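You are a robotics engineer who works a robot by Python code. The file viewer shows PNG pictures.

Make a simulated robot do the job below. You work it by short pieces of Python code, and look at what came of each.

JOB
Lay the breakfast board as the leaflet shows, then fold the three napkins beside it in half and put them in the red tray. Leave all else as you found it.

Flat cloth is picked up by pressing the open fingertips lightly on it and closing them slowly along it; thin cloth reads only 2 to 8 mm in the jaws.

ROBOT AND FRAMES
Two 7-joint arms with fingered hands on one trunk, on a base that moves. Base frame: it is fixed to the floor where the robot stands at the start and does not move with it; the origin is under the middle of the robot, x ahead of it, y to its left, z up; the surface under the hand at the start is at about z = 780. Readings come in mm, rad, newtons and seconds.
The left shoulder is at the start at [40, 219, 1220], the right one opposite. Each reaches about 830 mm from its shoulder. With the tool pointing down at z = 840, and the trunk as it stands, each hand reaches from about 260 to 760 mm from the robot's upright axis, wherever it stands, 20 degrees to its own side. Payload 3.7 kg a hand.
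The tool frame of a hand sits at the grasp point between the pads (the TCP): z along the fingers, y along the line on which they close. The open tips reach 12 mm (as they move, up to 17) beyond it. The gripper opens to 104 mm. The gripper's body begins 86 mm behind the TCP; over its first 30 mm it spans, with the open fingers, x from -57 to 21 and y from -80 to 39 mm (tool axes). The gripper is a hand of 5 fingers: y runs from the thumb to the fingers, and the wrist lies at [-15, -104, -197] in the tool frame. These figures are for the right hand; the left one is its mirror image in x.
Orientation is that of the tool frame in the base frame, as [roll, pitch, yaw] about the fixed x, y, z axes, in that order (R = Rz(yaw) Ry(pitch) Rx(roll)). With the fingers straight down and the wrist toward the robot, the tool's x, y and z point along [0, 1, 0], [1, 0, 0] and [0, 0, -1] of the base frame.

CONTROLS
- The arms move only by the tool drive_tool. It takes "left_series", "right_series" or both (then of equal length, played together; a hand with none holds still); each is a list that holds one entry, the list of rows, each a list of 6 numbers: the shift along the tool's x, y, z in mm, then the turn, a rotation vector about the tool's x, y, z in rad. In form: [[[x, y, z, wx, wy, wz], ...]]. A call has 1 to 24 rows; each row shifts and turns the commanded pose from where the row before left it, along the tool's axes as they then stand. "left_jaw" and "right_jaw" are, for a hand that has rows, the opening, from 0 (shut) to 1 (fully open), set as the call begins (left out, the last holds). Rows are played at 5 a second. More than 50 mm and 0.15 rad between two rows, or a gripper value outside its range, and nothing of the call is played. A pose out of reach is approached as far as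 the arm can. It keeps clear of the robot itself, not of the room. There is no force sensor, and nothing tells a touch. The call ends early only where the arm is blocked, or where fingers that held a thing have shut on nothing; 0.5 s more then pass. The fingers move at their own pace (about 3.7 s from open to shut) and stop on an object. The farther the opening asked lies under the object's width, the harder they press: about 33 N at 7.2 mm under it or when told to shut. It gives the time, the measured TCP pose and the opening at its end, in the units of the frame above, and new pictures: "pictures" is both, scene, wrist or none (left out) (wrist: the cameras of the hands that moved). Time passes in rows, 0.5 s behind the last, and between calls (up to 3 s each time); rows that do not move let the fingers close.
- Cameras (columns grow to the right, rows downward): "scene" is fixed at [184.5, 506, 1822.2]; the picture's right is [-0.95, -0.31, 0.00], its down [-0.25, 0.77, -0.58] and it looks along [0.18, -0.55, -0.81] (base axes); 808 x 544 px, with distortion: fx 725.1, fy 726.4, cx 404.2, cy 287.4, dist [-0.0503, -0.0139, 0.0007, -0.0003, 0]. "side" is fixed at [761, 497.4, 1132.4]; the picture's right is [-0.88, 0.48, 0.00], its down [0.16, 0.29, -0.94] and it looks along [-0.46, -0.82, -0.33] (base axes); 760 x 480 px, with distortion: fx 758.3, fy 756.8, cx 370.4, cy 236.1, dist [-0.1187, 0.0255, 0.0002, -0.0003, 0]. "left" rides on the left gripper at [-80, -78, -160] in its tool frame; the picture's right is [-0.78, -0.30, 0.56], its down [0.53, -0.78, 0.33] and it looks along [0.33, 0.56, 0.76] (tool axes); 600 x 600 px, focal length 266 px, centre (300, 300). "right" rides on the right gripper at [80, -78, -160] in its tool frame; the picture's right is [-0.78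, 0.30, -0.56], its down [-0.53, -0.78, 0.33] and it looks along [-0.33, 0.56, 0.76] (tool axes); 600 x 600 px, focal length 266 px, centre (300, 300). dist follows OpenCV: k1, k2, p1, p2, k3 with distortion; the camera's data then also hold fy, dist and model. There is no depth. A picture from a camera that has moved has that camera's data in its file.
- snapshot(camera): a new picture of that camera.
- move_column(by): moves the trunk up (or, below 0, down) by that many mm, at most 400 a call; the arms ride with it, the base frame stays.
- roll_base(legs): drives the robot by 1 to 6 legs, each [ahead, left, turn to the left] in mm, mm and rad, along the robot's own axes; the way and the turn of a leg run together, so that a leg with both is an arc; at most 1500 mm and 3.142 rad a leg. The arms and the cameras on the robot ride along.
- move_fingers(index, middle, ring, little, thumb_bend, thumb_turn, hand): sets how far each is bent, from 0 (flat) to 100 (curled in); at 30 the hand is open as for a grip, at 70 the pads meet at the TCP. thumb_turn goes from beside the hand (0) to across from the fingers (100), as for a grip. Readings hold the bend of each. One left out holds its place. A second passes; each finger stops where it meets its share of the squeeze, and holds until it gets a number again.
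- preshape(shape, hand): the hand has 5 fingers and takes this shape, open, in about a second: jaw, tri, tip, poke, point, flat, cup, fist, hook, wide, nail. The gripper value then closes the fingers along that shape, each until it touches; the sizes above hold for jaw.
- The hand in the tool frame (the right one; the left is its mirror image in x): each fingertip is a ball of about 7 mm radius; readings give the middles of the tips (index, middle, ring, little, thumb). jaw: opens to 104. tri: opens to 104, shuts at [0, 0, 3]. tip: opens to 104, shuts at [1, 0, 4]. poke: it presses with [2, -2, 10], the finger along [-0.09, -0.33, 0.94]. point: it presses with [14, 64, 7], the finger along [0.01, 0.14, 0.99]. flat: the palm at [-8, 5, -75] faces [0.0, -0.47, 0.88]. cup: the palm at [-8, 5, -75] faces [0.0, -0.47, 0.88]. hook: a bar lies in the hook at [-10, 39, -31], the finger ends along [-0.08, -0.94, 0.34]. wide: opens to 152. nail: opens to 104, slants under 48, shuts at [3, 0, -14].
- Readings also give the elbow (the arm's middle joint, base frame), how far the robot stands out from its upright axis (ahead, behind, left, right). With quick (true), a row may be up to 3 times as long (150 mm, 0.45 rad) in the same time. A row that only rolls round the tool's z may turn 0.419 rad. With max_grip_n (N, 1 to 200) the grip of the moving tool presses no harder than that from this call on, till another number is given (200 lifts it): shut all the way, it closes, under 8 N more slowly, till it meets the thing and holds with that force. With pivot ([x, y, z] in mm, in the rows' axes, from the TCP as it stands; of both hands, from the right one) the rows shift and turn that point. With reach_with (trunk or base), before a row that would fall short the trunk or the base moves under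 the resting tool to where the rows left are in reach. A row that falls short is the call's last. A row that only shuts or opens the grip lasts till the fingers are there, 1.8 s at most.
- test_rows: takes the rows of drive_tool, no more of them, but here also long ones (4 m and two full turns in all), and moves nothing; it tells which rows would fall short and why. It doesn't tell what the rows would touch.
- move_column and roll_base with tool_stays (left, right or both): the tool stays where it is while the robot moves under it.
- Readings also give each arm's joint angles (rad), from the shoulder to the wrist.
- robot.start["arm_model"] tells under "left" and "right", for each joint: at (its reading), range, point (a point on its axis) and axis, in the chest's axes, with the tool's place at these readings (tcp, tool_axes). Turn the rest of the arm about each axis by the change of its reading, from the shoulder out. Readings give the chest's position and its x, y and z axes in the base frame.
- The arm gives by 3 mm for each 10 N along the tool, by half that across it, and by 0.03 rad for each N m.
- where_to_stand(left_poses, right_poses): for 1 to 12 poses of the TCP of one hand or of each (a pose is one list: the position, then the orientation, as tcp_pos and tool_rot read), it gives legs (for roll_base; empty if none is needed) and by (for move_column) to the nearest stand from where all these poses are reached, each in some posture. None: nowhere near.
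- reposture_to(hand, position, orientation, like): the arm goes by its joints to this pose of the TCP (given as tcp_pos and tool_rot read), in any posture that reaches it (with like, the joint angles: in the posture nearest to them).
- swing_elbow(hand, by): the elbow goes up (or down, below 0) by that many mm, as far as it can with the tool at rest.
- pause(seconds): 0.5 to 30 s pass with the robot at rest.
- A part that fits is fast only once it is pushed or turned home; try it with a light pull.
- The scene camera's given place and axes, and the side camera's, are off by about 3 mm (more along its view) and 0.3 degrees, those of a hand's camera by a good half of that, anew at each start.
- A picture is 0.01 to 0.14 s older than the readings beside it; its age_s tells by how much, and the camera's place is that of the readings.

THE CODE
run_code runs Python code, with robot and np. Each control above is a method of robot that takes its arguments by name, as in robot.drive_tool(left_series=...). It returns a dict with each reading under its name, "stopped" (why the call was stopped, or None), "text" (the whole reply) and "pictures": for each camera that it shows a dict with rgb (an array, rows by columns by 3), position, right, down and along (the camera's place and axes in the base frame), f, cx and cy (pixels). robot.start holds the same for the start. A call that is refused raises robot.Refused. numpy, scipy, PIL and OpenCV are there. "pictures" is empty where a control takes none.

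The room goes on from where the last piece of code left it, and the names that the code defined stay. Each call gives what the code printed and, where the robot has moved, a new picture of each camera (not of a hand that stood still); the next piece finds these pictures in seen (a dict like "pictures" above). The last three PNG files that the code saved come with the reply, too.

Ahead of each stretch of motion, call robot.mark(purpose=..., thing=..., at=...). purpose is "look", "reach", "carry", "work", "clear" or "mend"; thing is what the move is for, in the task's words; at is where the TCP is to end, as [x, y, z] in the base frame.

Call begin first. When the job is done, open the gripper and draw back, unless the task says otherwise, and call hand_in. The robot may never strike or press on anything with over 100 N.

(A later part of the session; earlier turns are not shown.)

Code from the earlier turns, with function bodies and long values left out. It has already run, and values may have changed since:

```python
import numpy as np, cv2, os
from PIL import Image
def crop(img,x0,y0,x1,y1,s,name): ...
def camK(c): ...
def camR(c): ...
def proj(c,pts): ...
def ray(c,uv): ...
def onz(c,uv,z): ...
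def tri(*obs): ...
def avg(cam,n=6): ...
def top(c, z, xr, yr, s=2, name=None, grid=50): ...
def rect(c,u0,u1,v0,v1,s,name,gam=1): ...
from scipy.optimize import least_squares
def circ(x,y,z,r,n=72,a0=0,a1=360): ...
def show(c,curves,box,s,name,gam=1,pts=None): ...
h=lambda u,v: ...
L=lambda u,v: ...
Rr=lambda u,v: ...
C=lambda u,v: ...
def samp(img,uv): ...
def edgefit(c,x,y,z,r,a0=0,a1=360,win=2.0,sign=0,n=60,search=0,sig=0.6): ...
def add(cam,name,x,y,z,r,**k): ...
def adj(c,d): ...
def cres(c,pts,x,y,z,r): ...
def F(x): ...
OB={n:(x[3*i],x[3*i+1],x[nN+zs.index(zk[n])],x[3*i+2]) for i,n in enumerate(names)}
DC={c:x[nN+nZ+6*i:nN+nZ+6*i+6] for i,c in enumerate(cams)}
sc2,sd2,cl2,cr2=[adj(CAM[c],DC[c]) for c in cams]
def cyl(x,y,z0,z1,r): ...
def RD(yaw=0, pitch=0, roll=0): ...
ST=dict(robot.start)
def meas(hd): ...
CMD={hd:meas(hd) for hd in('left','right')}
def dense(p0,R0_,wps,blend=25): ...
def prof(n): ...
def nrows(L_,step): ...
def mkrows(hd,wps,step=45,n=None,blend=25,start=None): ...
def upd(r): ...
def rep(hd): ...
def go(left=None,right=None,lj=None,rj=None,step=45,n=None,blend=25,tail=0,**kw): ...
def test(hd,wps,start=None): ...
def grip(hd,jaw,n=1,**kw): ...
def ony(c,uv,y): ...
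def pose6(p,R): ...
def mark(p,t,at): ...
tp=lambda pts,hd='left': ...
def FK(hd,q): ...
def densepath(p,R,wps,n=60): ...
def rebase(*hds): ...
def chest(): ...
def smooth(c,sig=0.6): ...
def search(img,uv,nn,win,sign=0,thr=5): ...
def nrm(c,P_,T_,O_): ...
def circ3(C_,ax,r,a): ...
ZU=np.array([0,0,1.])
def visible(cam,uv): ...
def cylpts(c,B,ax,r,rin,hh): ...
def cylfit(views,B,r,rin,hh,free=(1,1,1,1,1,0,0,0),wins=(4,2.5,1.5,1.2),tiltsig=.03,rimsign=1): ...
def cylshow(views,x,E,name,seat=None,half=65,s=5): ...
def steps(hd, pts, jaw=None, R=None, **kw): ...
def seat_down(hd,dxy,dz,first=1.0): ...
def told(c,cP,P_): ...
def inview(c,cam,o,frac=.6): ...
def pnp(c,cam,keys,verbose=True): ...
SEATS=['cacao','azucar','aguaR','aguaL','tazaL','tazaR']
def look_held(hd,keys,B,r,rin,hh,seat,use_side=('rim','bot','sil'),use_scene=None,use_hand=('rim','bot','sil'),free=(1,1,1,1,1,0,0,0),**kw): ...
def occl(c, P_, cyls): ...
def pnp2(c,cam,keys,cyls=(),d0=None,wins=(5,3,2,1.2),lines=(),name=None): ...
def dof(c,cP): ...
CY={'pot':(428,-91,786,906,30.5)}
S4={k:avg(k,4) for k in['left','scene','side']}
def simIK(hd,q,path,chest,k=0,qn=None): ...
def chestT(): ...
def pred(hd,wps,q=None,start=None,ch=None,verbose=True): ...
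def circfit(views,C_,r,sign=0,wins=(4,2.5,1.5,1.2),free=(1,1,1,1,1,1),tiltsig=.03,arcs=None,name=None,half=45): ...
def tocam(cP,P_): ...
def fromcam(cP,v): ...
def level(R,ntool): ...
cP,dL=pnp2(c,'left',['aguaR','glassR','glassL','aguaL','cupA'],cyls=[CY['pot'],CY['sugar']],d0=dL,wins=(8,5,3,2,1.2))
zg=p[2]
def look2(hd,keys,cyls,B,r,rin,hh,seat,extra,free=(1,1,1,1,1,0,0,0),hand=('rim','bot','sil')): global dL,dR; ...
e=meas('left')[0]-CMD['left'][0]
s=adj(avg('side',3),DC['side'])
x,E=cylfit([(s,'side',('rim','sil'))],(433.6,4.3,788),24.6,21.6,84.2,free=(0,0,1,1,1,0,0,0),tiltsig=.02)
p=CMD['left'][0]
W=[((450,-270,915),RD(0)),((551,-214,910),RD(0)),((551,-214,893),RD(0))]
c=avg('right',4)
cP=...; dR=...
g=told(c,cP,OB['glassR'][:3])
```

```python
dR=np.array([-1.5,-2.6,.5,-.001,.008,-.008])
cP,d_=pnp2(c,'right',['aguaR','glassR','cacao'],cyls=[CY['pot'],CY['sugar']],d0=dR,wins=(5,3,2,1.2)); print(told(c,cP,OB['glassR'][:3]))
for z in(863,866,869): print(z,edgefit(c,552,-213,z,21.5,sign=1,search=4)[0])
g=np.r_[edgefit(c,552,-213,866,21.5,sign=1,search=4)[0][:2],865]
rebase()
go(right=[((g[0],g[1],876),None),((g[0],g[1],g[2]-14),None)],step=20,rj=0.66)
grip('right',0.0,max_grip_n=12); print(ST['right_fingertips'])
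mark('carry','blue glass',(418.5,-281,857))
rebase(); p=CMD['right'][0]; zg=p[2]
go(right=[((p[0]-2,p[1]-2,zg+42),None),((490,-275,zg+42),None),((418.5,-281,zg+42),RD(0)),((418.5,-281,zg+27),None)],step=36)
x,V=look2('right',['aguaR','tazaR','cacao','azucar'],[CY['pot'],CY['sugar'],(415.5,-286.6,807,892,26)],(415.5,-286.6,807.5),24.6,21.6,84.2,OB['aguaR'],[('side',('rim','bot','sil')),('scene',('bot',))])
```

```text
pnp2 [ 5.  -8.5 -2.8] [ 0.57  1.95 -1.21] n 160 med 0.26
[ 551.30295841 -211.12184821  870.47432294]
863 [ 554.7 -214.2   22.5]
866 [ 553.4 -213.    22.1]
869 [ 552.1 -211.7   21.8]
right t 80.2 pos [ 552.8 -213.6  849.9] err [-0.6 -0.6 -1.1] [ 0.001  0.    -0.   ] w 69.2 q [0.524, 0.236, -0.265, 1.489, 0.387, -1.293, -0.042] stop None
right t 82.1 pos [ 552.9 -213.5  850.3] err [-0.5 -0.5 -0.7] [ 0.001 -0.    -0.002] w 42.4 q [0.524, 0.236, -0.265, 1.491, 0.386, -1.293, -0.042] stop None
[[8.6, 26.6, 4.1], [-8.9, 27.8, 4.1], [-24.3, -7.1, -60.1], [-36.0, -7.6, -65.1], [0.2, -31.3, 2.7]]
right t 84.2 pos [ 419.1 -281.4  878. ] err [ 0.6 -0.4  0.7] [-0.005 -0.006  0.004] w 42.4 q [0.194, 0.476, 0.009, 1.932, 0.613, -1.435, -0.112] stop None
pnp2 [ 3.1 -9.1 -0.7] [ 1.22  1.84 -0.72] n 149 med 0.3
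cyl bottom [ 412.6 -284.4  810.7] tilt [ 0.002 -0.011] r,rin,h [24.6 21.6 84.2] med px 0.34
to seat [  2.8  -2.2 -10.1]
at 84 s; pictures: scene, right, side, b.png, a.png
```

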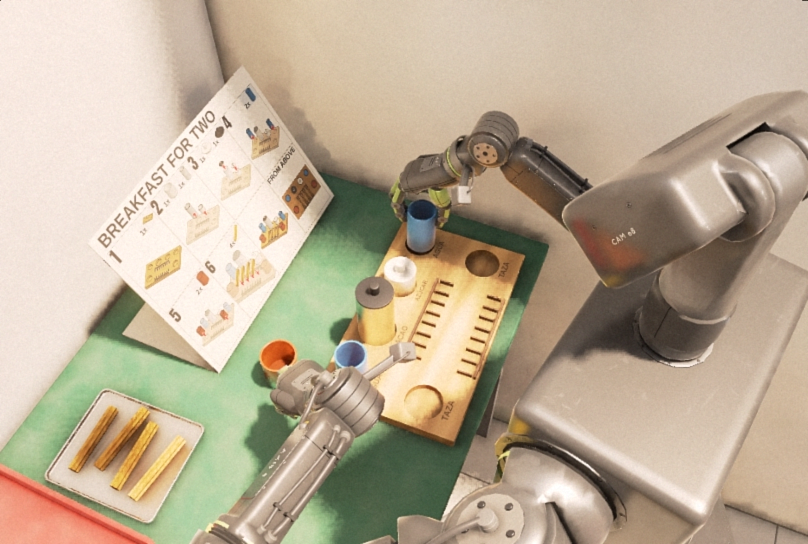

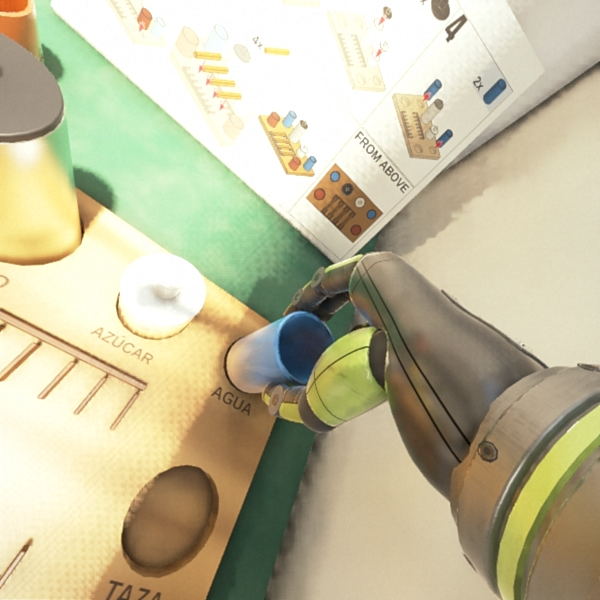

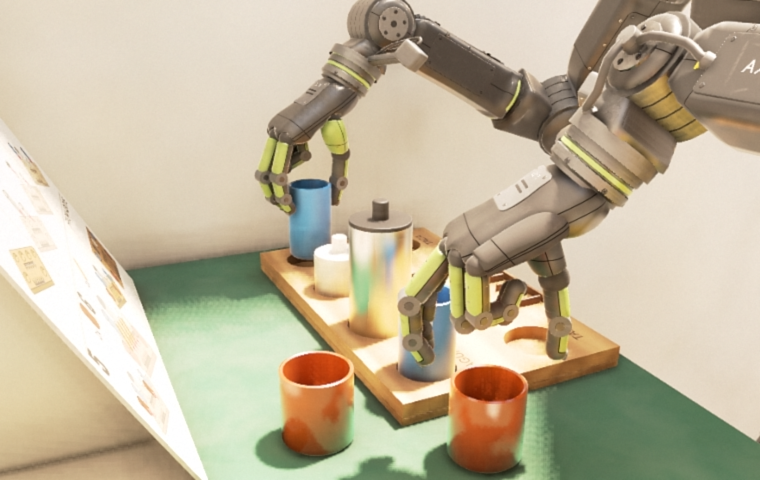

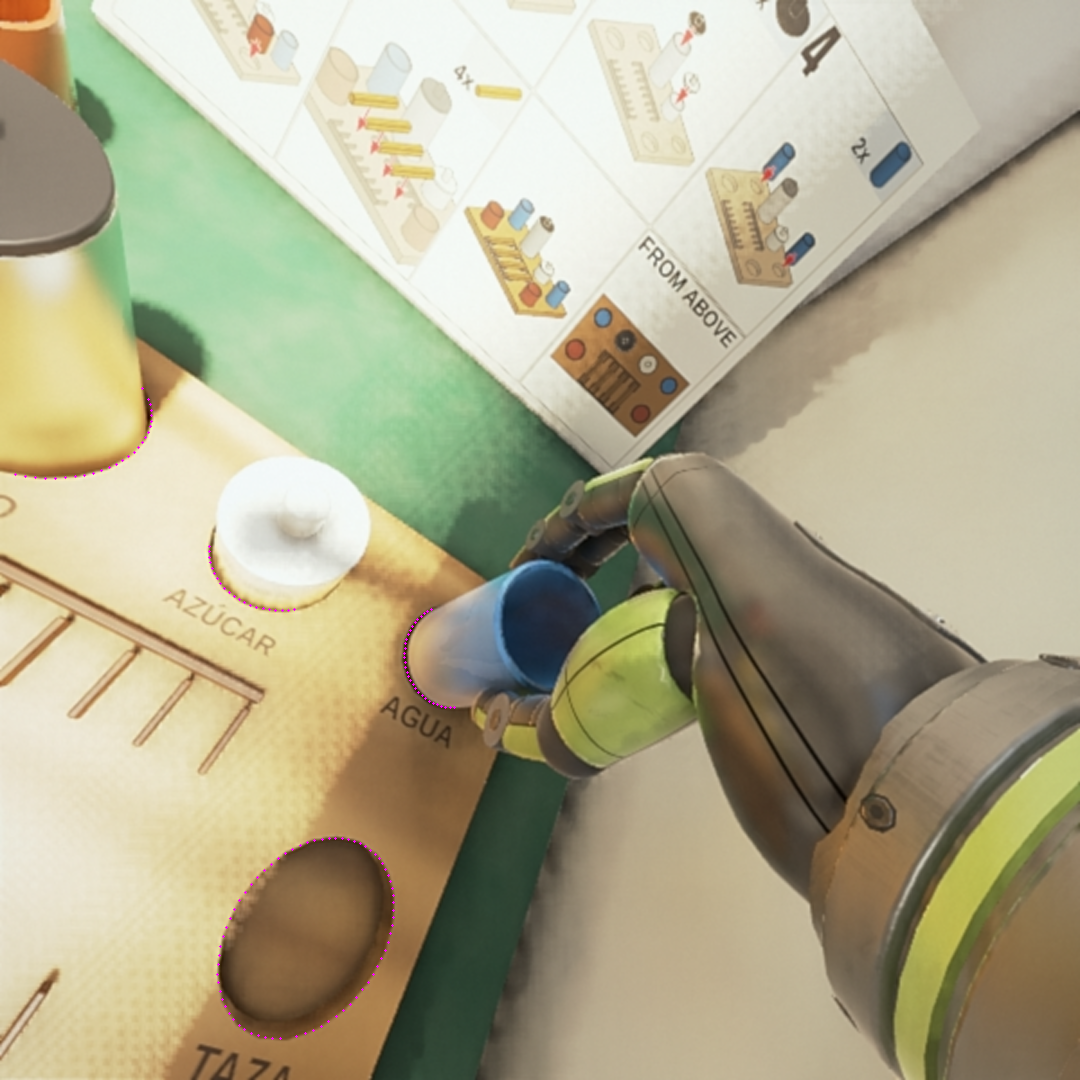

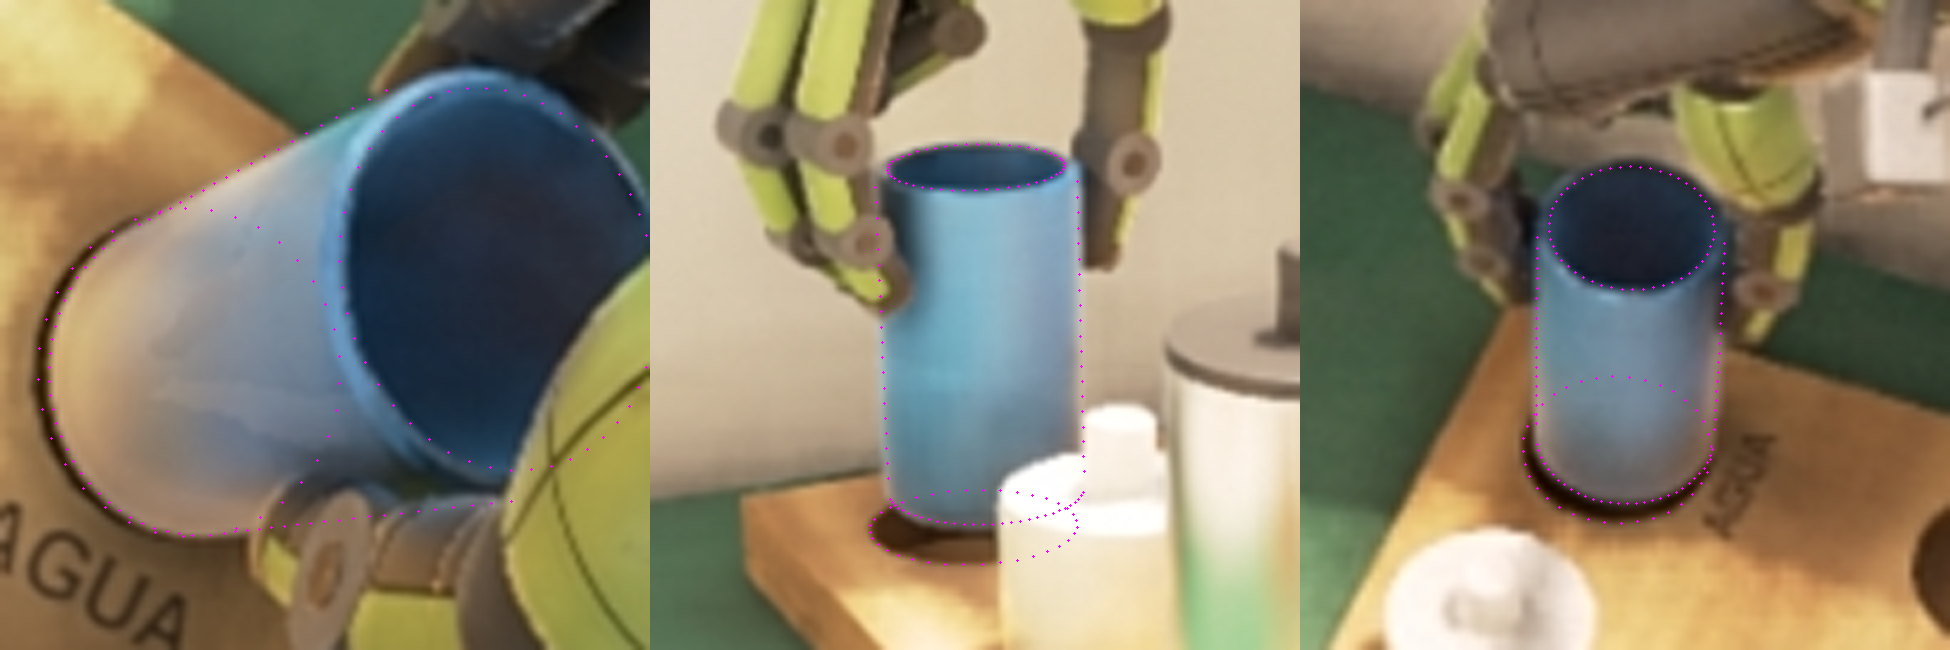

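```python
seat_down('right',(2.8,-2.2),23.3,first=3)
e=meas('right')[0]-CMD['right'][0]
s=adj(avg('side',3),DC['side']); n=adj(avg('scene',3),DC['scene'])
x,E=cylfit([(s,'side',('rim','sil')),(n,'scene',('rim','sil'))],(415.5,-286.6,788),24.6,21.6,84.2,tiltsig=.02)
assert e[2]<4 and x[2]<792
mark('clear','blue glass',(422,-284,910))
grip('right',0.68)
rebase(); p=CMD['right'][0]
go(right=[((p[0],p[1],910),None)],step=35)
c=avg('left',4)
cP,dL=pnp2(c,'left',['cupA','cupB','cacao','tazaL'],cyls=[CY['pot'],CY['sugar']],d0=dL,wins=(6,3,2,1.2))
g=told(c,cP,OB['cupB'][:3]); print(g, edgefit(c,g[0],g[1],841,25.7,sign=1,search=3)[0])
```

```text
right t 85.9 pos [ 422.  -283.8  856.3] err [ 0.1 -0.2  1.6] [0. 0. 0.] w 41.9 q [0.173, 0.466, -0.002, 1.878, 0.6, -1.368, -0.14] stop None
cyl bottom [ 414.7 -286.5  789.7] tilt [0.015 0.002] r,rin,h [24.6 21.6 84.2] med px 0.32
right t 87.4 pos [ 421.8 -284.4  854.2] err [-0.1 -0.8 -0.5] [ 0.002  0.004 -0.001] w 72.3 q [0.175, 0.464, -0.003, 1.873, 0.6, -1.367, -0.141] stop None
right t 88.7 pos [ 421.7 -283.7  910. ] err [-0.1  0.7  0. ] [0.    0.    0.002] w 72.2 q [0.264, 0.503, 0.009, 1.96, 0.646, -1.524, -0.075] stop None
pnp2 [0.  4.3 0.6] [ 0.45 -0.16  0.09] n 189 med 0.21
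[445.74422934 101.65759624 840.00100288] [445.2 101.7  25.9]
at 89 s; pictures: scene, right, side
```

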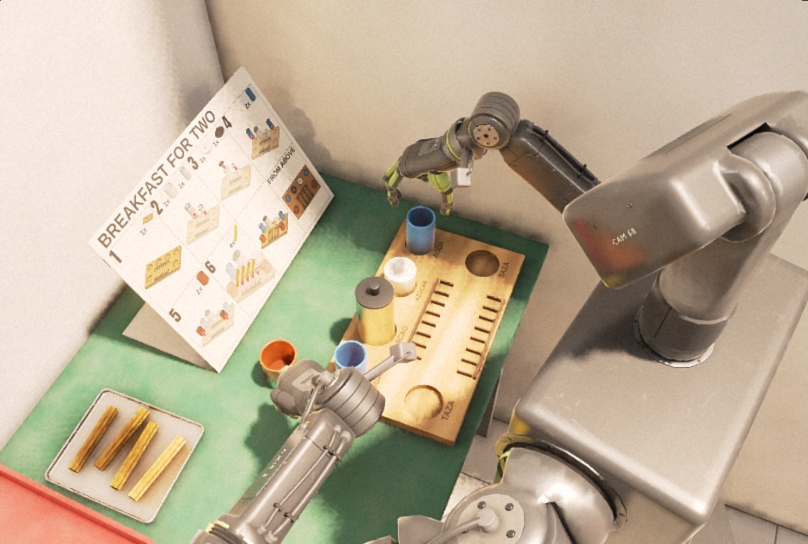

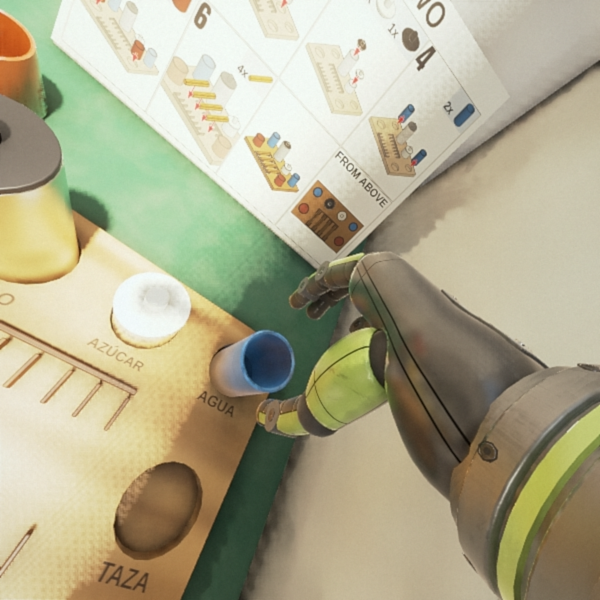

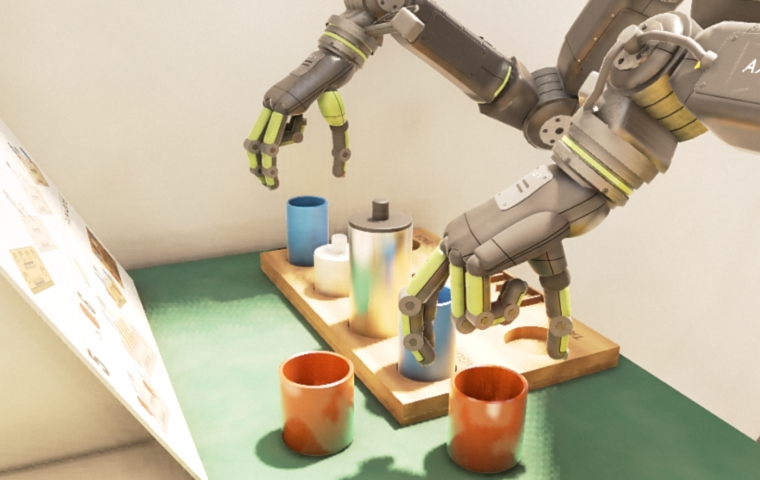

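```python
mark('reach','red cup',(445.5,101.7,826))
rebase()
go(left=[((445.5,101.7,852),None),((445.5,101.7,826.5),None)],step=20,lj=0.75)
grip('left',0.0,max_grip_n=12); print(ST['left_fingertips'])
mark('carry','red cup',(315,6,833))
rebase(); p=CMD['left'][0]; zg=p[2]
W=[((p[0]-5,p[1]+2,zg+40),None),((365,85,zg+40),RD(-45)),((316,6,zg+40),RD(-55)),((316,6,zg+27),None)]
pred('left',W)
go(left=W,step=36)
OB['gL']=(433.6,4.3,871.8,21.6); OB['gR']=(415.3,-286.5,871.8,21.6)
CY['gL']=(433.6,4.3,786,872,25.5); CY['gR']=(415.3,-286.5,786,872,25.5)
x,V=look2('left',['tazaL','tazaR','cacao','azucar','aguaR','aguaL'],list(CY.values())+[(315.1,11.6,807,868,30)],(315.1,11.6,807.5),29,25.8,60.3,OB['tazaL'],[('side',('rim','bot','sil'))],free=(1,1,1,1,1,1,1,1))
```

```text
left t 90.0 pos [445.2 102.  826.3] err [-0.3  0.3 -0.2] [0. 0. 0.] w 79.0 q [0.967, 0.726, -1.646, 2.145, 0.288, -1.276, 1.407] stop None
left t 92.3 pos [445.3 102.  826.3] err [-0.2  0.3 -0.2] [0. 0. 0.] w 49.5 q [0.967, 0.726, -1.646, 2.147, 0.288, -1.276, 1.407] stop None
[[-10.0, 30.6, 3.6], [9.3, 31.1, 3.8], [24.8, -6.7, -60.5], [36.2, -8.2, -66.0], [0.0, -34.6, 2.4]]
[440. 104. 866.] q [ 1.03  0.74 -1.61  2.24  0.38 -1.36  1.39] elb [ 414.  456. 1093.] ey 452.0 456.0 ez 1076.0 margin j4 0.27 res 0.0
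[365.  85. 866.] q [ 1.    0.69 -1.7   2.37  0.29 -1.36  1.31] elb [ 415.  440. 1079.] ey 440.0 456.0 ez 1079.0 margin j4 0.14 res 0.0
[316.   6. 866.] q [ 1.01  0.39 -1.72  2.26  0.33 -1.42  1.26] elb [ 425.  348. 1056.] ey 348.0 440.0 ez 1056.0 margin j4 0.14 res 0.0
[316.   6. 853.] q [ 0.99  0.39 -1.74  2.23  0.3  -1.39  1.26] elb [ 421.  351. 1051.] ey 348.0 351.0 ez 1051.0 margin j4 0.26 res 0.0
left t 94.5 pos [316.1   5.8 853. ] err [ 0.1 -0.2 -0.3] [ 0.003 -0.007 -0.002] w 49.1 q [0.977, 0.387, -1.733, 2.234, 0.288, -1.403, 1.248] stop None
pnp2 [-8.8  2.1  0.5] [ 0.7  -1.01  1.14] n 180 med 0.24
cyl bottom [316.3  11.  805.5] tilt [0.002 0.007] r,rin,h [27.  25.7 62.3] med px 0.34
to seat [-1.2  0.6 -4.8]
at 95 s; pictures: scene, left, side, b.png, a.png
```

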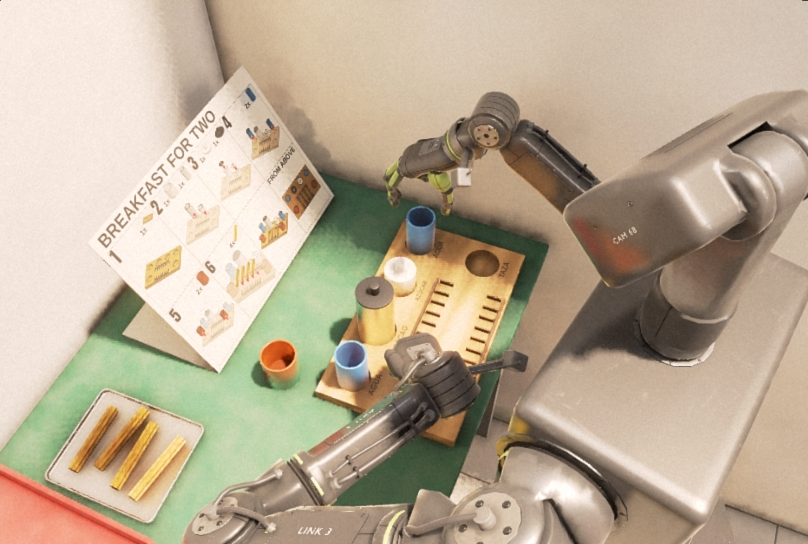

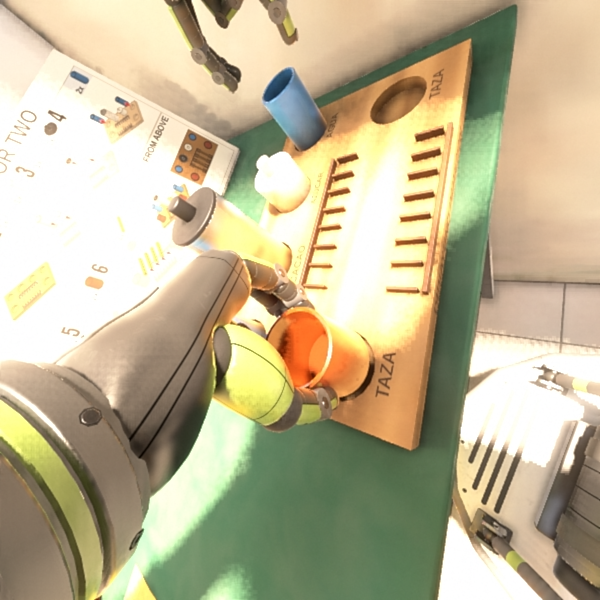

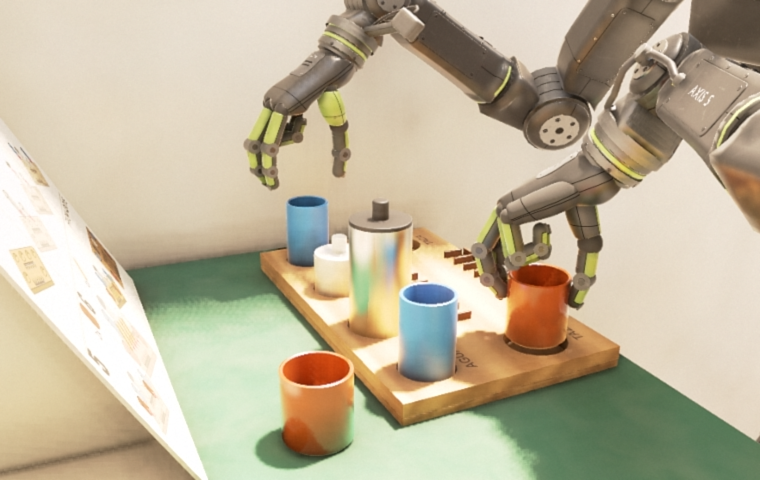

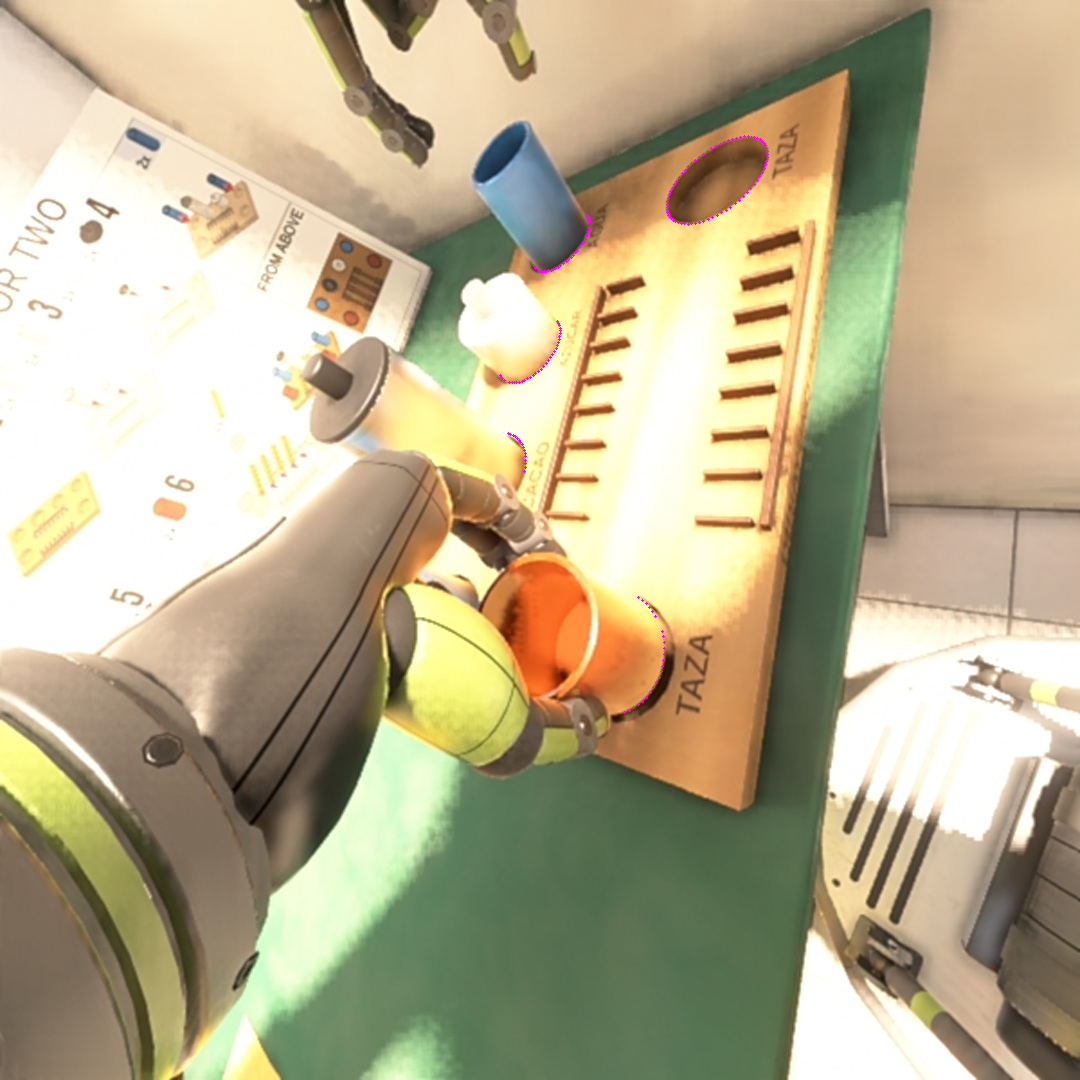

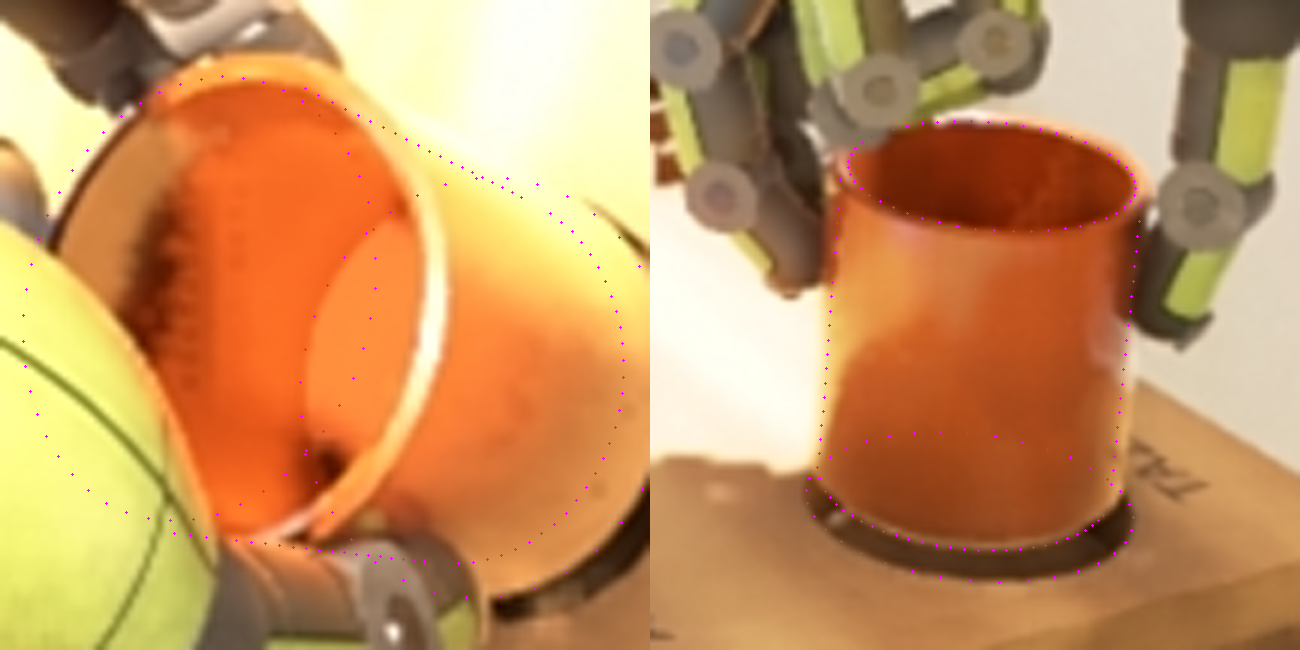

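```python
# board outline and cradle ribs, from the fixed scene camera (plane z = board top)
U=np.array(OB['aguaR'][:2])-np.array(OB['aguaL'][:2]); U/=np.linalg.norm(U); U=np.r_[U,0]; Wv=np.array([-U[1],U[0],0])  # U: to the right, Wv: away from robot
print('board yaw',np.degrees(np.arctan2(Wv[1],Wv[0])))
BC=np.array([0.5*(OB['aguaR'][0]+OB['aguaL'][0]),0.5*(OB['aguaR'][1]+OB['aguaL'][1]),800.6])
bp=lambda u,w,z=0:BC+u*U+w*Wv+[0,0,z]
ub=lambda P_:np.round([(np.array(P_)-BC)@U,(np.array(P_)-BC)@Wv,P_[2]-800.6],1)
for nm,uv in [('FR',C(337,197)),('NR',C(820,342)),('NL',C(538,1088))]: print(nm,ub(onz(sc2,[uv],800.6)[0]))
for nm,uv in [('FR',h(521,148)),('NR',h(849,95)),('NL',h(1238,333)),('FL',h(805,449))]: print(nm,ub(onz(sd2,[uv],800.6)[0]))
def btop(c,z,ur,wr,s,name,marks=()):
    Uu,Ww=np.meshgrid(np.arange(ur[0],ur[1],1/s),np.arange(wr[1],wr[0],-1/s))
    P_=BC+Uu.reshape(-1,1)*U+Ww.reshape(-1,1)*Wv+[0,0,z]; uv=proj(c,P_).astype(np.float32)
    im=cv2.remap(c['rgb'],uv[:,0].reshape(Uu.shape),uv[:,1].reshape(Uu.shape),cv2.INTER_CUBIC)
    for u in range(int(np.ceil(ur[0]/20)*20),int(ur[1]),20):
        cv2.putText(im,str(u),(int((u-ur[0])*s)-10,12),0,.4,(255,0,255),1)
        for w in range(int(np.ceil(wr[0]/20)*20),int(wr[1]),20):
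            cv2.drawMarker(im,(int((u-ur[0])*s),int((wr[1]-w)*s)),(255,0,255),cv2.MARKER_CROSS,5,1); cv2.putText(im,str(w),(2,int((wr[1]-w)*s)),0,.4,(255,0,255),1)
    for u,w in marks: cv2.circle(im,(int((u-ur[0])*s),int((wr[1]-w)*s)),2,(0,255,255),-1)
    if name: Image.fromarray(im).save(name)
    return im
c=avg('left',4); dL=np.array([-1.3,3.6,-.4,.008,-.009,.0014])
cP,d=pnp2(c,'left',['tazaR','cacao','azucar','aguaR','gR'],cyls=list(CY.values()),d0=dL,wins=(3,2,1.2))
btop(cP,0,(-210,210),(-210,60),3,'a.png')
btop(sc2,0,(-210,210),(-210,60),3,'b.png')
V=[(cP,'left',('rim','bot','sil')),(adj(avg('side',4),DC['side']),'side',('rim','bot','sil'))]
x,E=cylfit(V,(316,11,807),28.7,25.8,60.5,free=(1,1,1,1,1,0,0,1),tiltsig=.02,wins=(3,2,1.2)); cylshow(V,x,E,'c.png',OB['tazaL'],half=60)
```

```text
board yaw -3.5737177950906664
FR [190.1  47.7   0. ]
NR [ 190.8 -184.3    0. ]
NL [-190.8 -185.3    0. ]
FR [186.4  47.7   0. ]
NR [ 189.2 -184.3    0. ]
NL [-191.4 -182.     0. ]
FL [-191.1   47.6    0. ]
pnp2 [ 5.7  5.1 -2.7] [-0.    0.26 -0.48] n 221 med 0.27
cyl bottom [315.4  11.7 806.9] tilt [0.035 0.   ] r,rin,h [28.7 25.8 60.9] med px 0.24
at 95 s; pictures: a.png, b.png, c.png
```

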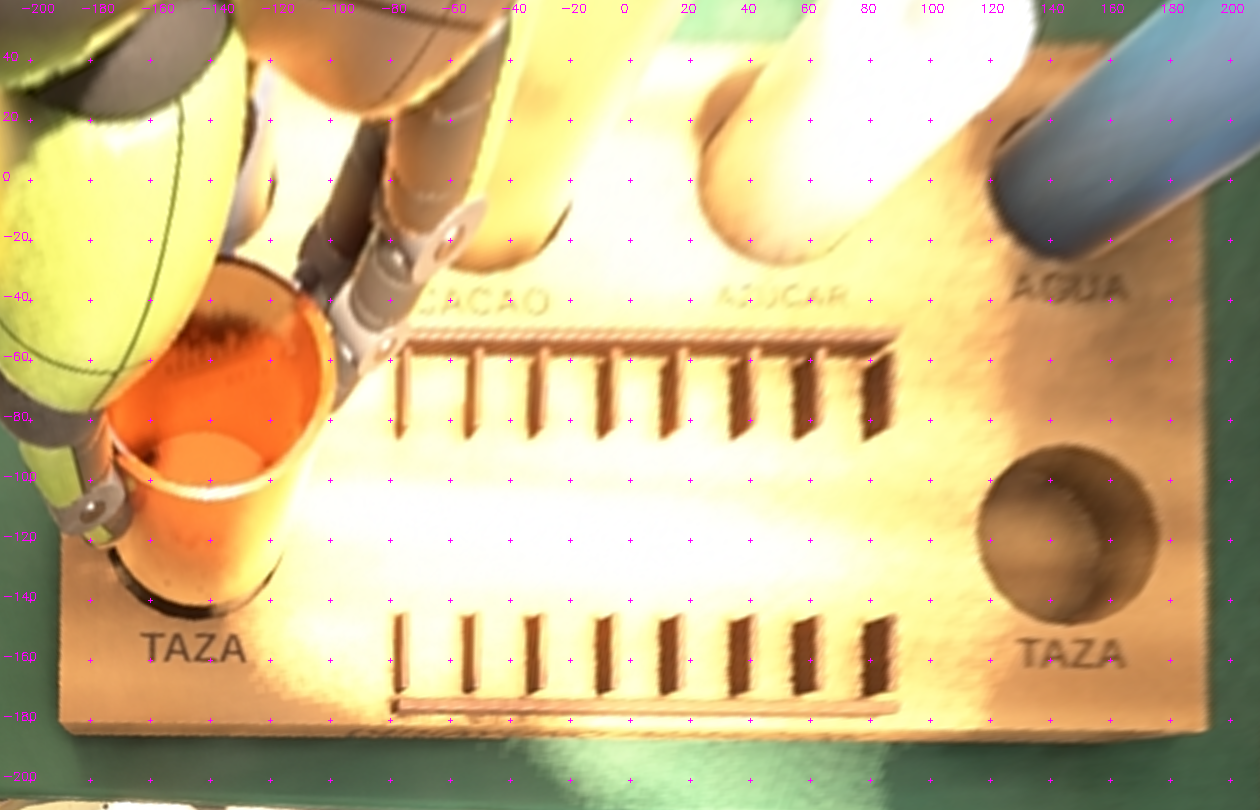

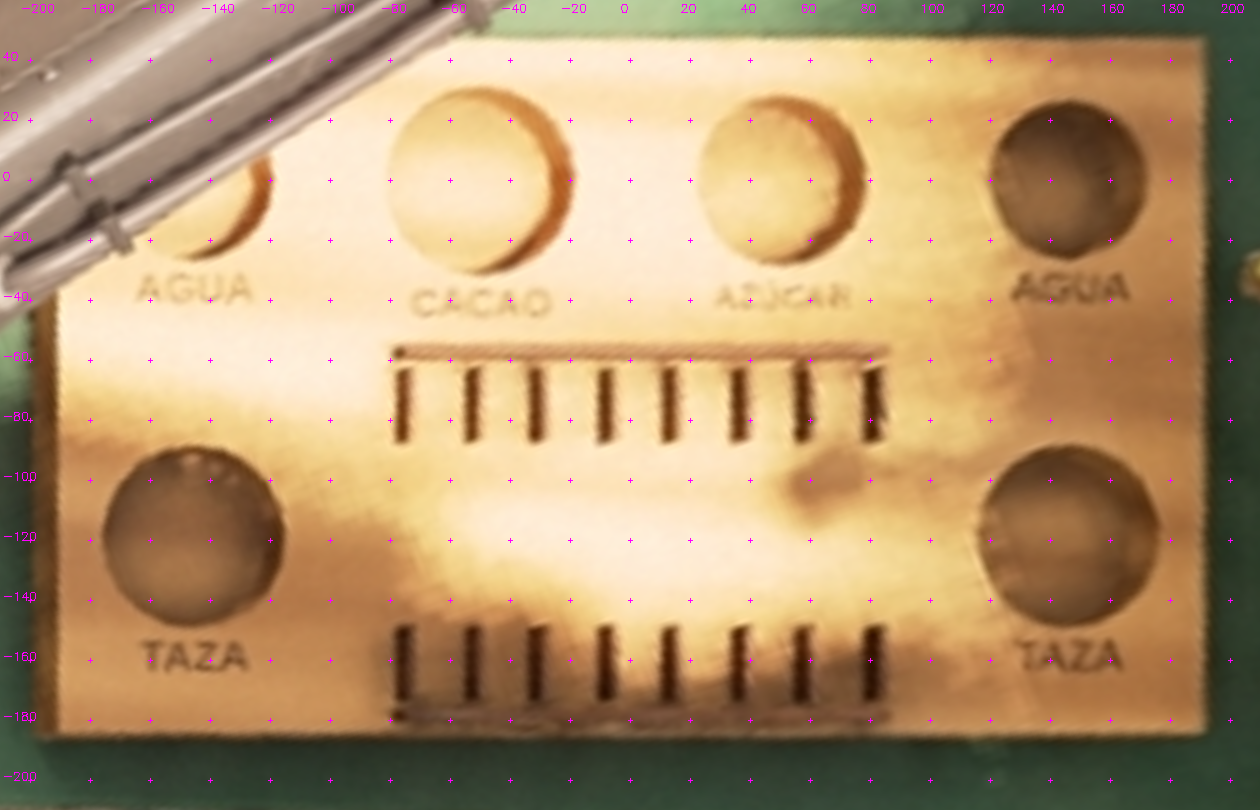

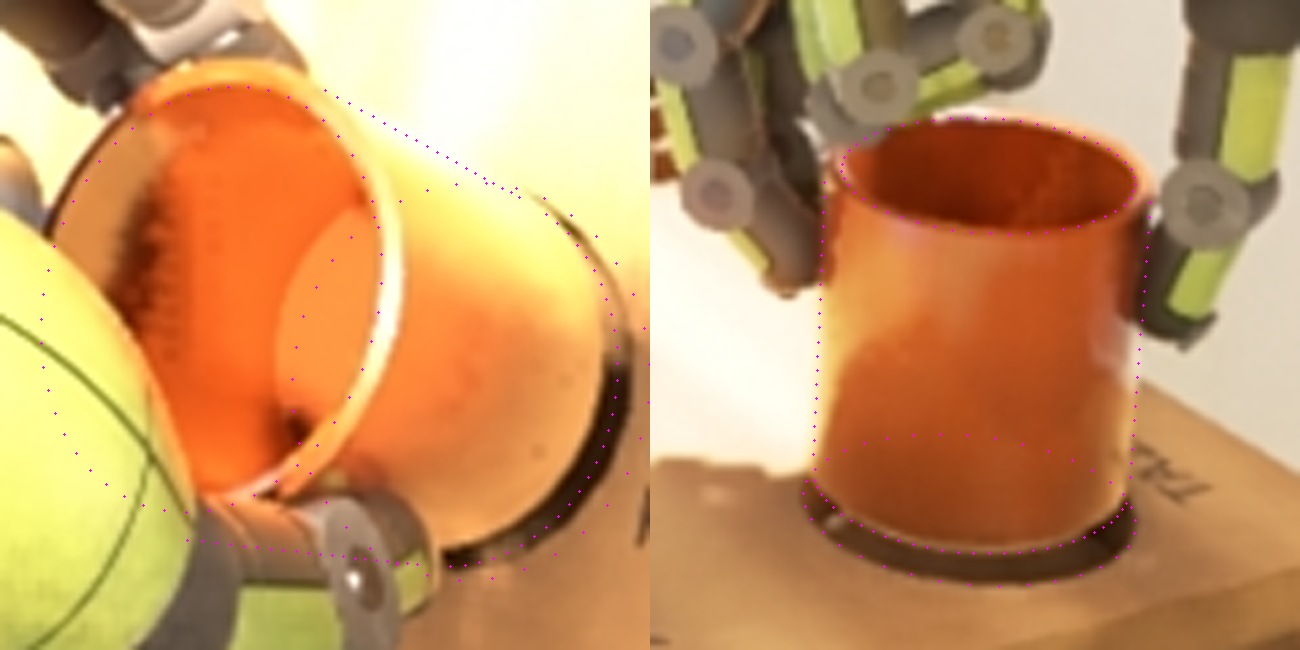

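```python
def pnp3(c,cam,keys,cyls=(),d0=None,wins=(5,3,2,1.2),signed=(),edges=True,name=None,extra=()):
    img=smooth(c); a=np.linspace(0,2*np.pi,72,endpoint=False)
    G=[circ3(np.array(OB[k][:3]),ZU,OB[k][3],a) for k in keys]
    sg=[np.full(72,1 if (k in signed or k not in SEATS) else 0) for k in keys]; oc=[np.full(72,k in SEATS) for k in keys]
    lines=list(extra)
    if edges:
        for (A,B,O) in [(bp(-191,-184.5),bp(-191,47.7),-U),(bp(191,-184.5),bp(191,47.7),U),(bp(-191,-184.5),bp(191,-184.5),-Wv),(bp(-191,47.7),bp(191,47.7),Wv)]:
            dz=np.array([0,0,-19.6]) if (c['position']-A)@O>0 else np.zeros(3)
            if abs((c['position']-A)@O)>25 and dz[2]==0 or (c['position']-A)@O>60: lines.append((A+dz,B+dz,O))
    for A,B,O in lines:
        n=int(np.linalg.norm(B-A)/7); G.append((A+np.linspace(.03,.97,n)[:,None]*(B-A),np.tile((B-A)/np.linalg.norm(B-A),(n,1)),np.tile(O,(n,1)))); sg.append(np.zeros(n)); oc.append(np.ones(n,bool))
    sg=np.concatenate(sg); oc=np.concatenate(oc); P_,T_,O_=[np.vstack([g[k] for g in G]) for k in range(3)]
    d=np.zeros(6) if d0 is None else d0; dp=d.copy()
    for win in wins:
        c2=adj(c,d); uv,nn=nrm(c2,P_,T_,O_); e,ok=search(img,uv,nn,win); e1,ok1=search(img,uv,nn,win,sign=1)
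        e=np.where(sg[:,None]>0,e1,e); ok=np.where(sg>0,ok1,ok); ok&=visible(cam,uv)&(~oc|~occl(c2,P_,cyls))
        so=least_squares(lambda d:np.r_[((proj(adj(c,d),P_[ok])-e[ok])*nn[ok]).sum(1)/(.35*win),2*(d-dp)/np.array([3,3,3,.005,.005,.005])],d,loss='cauchy',x_scale=[1,1,1,.003,.003,.003]); d=so.x
    print('pnp3',d[:3].round(1),np.degrees(d[3:]).round(2),'n',ok.sum(),'med',np.median(abs(so.fun[:-6])*.35*win).round(2))
    if name: show(adj(c,d),[P_[ok]],(0,0,600,600),1.8,name)
    return adj(c,d),d
DL0=np.array([-1.,3.6,-.4,.008,-.008,.0014]); DR0=np.array([-1.,-3.,.5,-.001,.009,-.008])
cP,d=pnp3(c,'left',['tazaR','tazaL','cacao','azucar','aguaR','gR'],cyls=list(CY.values())+[(315.1,11.6,807,868,29)],d0=DL0,signed=['tazaL'],name='b.png',wins=(4,3,2,1.2))
V=[(cP,'left',('rim','bot','sil')),(adj(avg('side',4),DC['side']),'side',('rim','bot','sil'))]
x,E=cylfit(V,(316,11,807),28.7,25.8,60.5,free=(1,1,1,1,1,0,0,1),tiltsig=.02,wins=(3,2,1.2)); cylshow(V,x,E,'c.png',OB['tazaL'],half=60); print(np.array(OB['tazaL'][:3])-x[:3])
```

```text
pnp3 [ 1.1  3.6 -0.7] [ 0.39 -0.07  0.07] n 299 med 0.31
cyl bottom [315.8  10.4 806.6] tilt [0.009 0.01 ] r,rin,h [28.7 25.8 60.8] med px 0.32
[-0.75555215  1.20925083 -6.01817193]
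at 95 s; pictures: b.png, c.png
```

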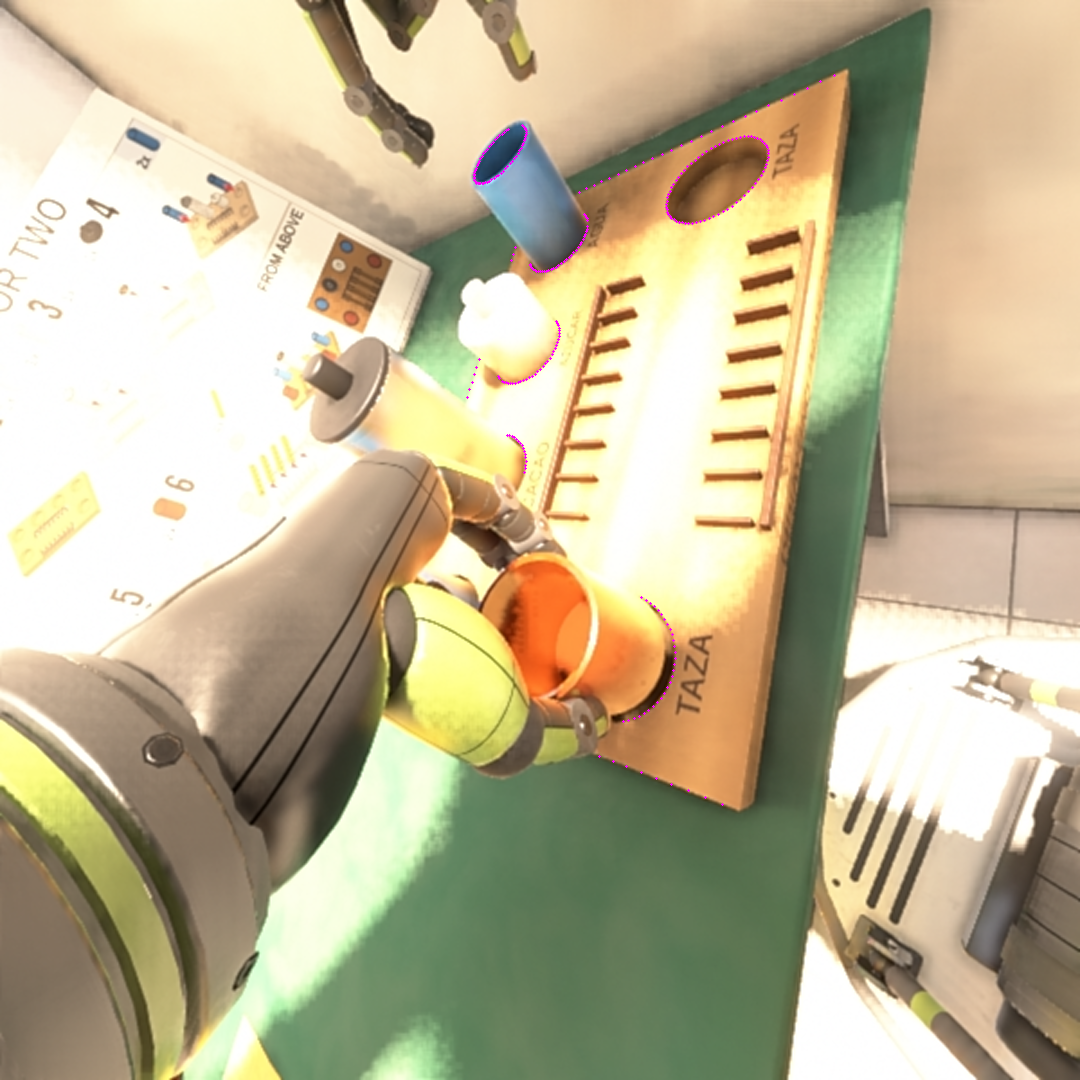

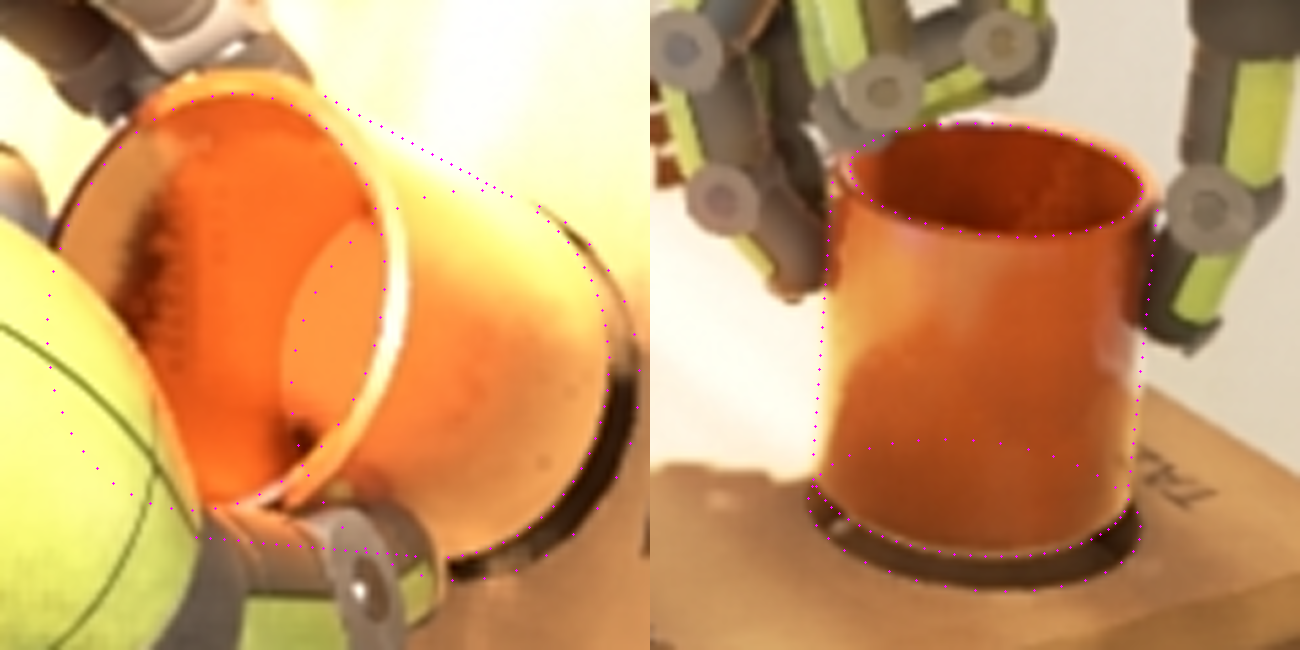

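```python
seat_down('left',(-0.9,0.9),19.3)
e=meas('left')[0]-CMD['left'][0]
s=adj(avg('side',3),DC['side']); x,E=cylfit([(s,'side',('rim','sil'))],(315.1,11.6,788),28.7,25.8,60.8,free=(0,0,1,1,1,0,0,0),tiltsig=.02)
assert e[2]<4 and x[2]<792
mark('clear','red cup',(320,15,890))
grip('left',0.76)
top(sc2,795,(610,840),(120,340),4.5,'a.png',grid=20)
top(cl2,795,(610,840),(120,340),4.5,'b.png',grid=20)
c=S4['left']; cP4,_=pnp2(c,'left',['cupA','cupB','aguaL'],d0=DL0)
top(cP4,795,(610,840),(120,340),4.5,'c.png',grid=20);
```

```text
left t 96.2 pos [315.    6.5 834.9] err [-0.2 -0.2  1.2] [-0.001  0.002  0.   ] w 48.9 q [0.942, 0.396, -1.756, 2.199, 0.239, -1.363, 1.25] stop None
cyl bottom [315.1  11.6 788.5] tilt [ 0.008 -0.007] r,rin,h [28.7 25.8 60.8] med px 0.35
left t 97.5 pos [314.9   7.2 834.1] err [-0.3  0.5  0.4] [0.    0.003 0.002] w 82.5 q [0.941, 0.396, -1.758, 2.199, 0.239, -1.363, 1.25] stop None
pnp2 [-0.8  5.1 -2.2] [ 0.35 -0.36 -0.12] n 166 med 0.19
at 97 s; pictures: scene, left, side, a.png, b.png, c.png
```

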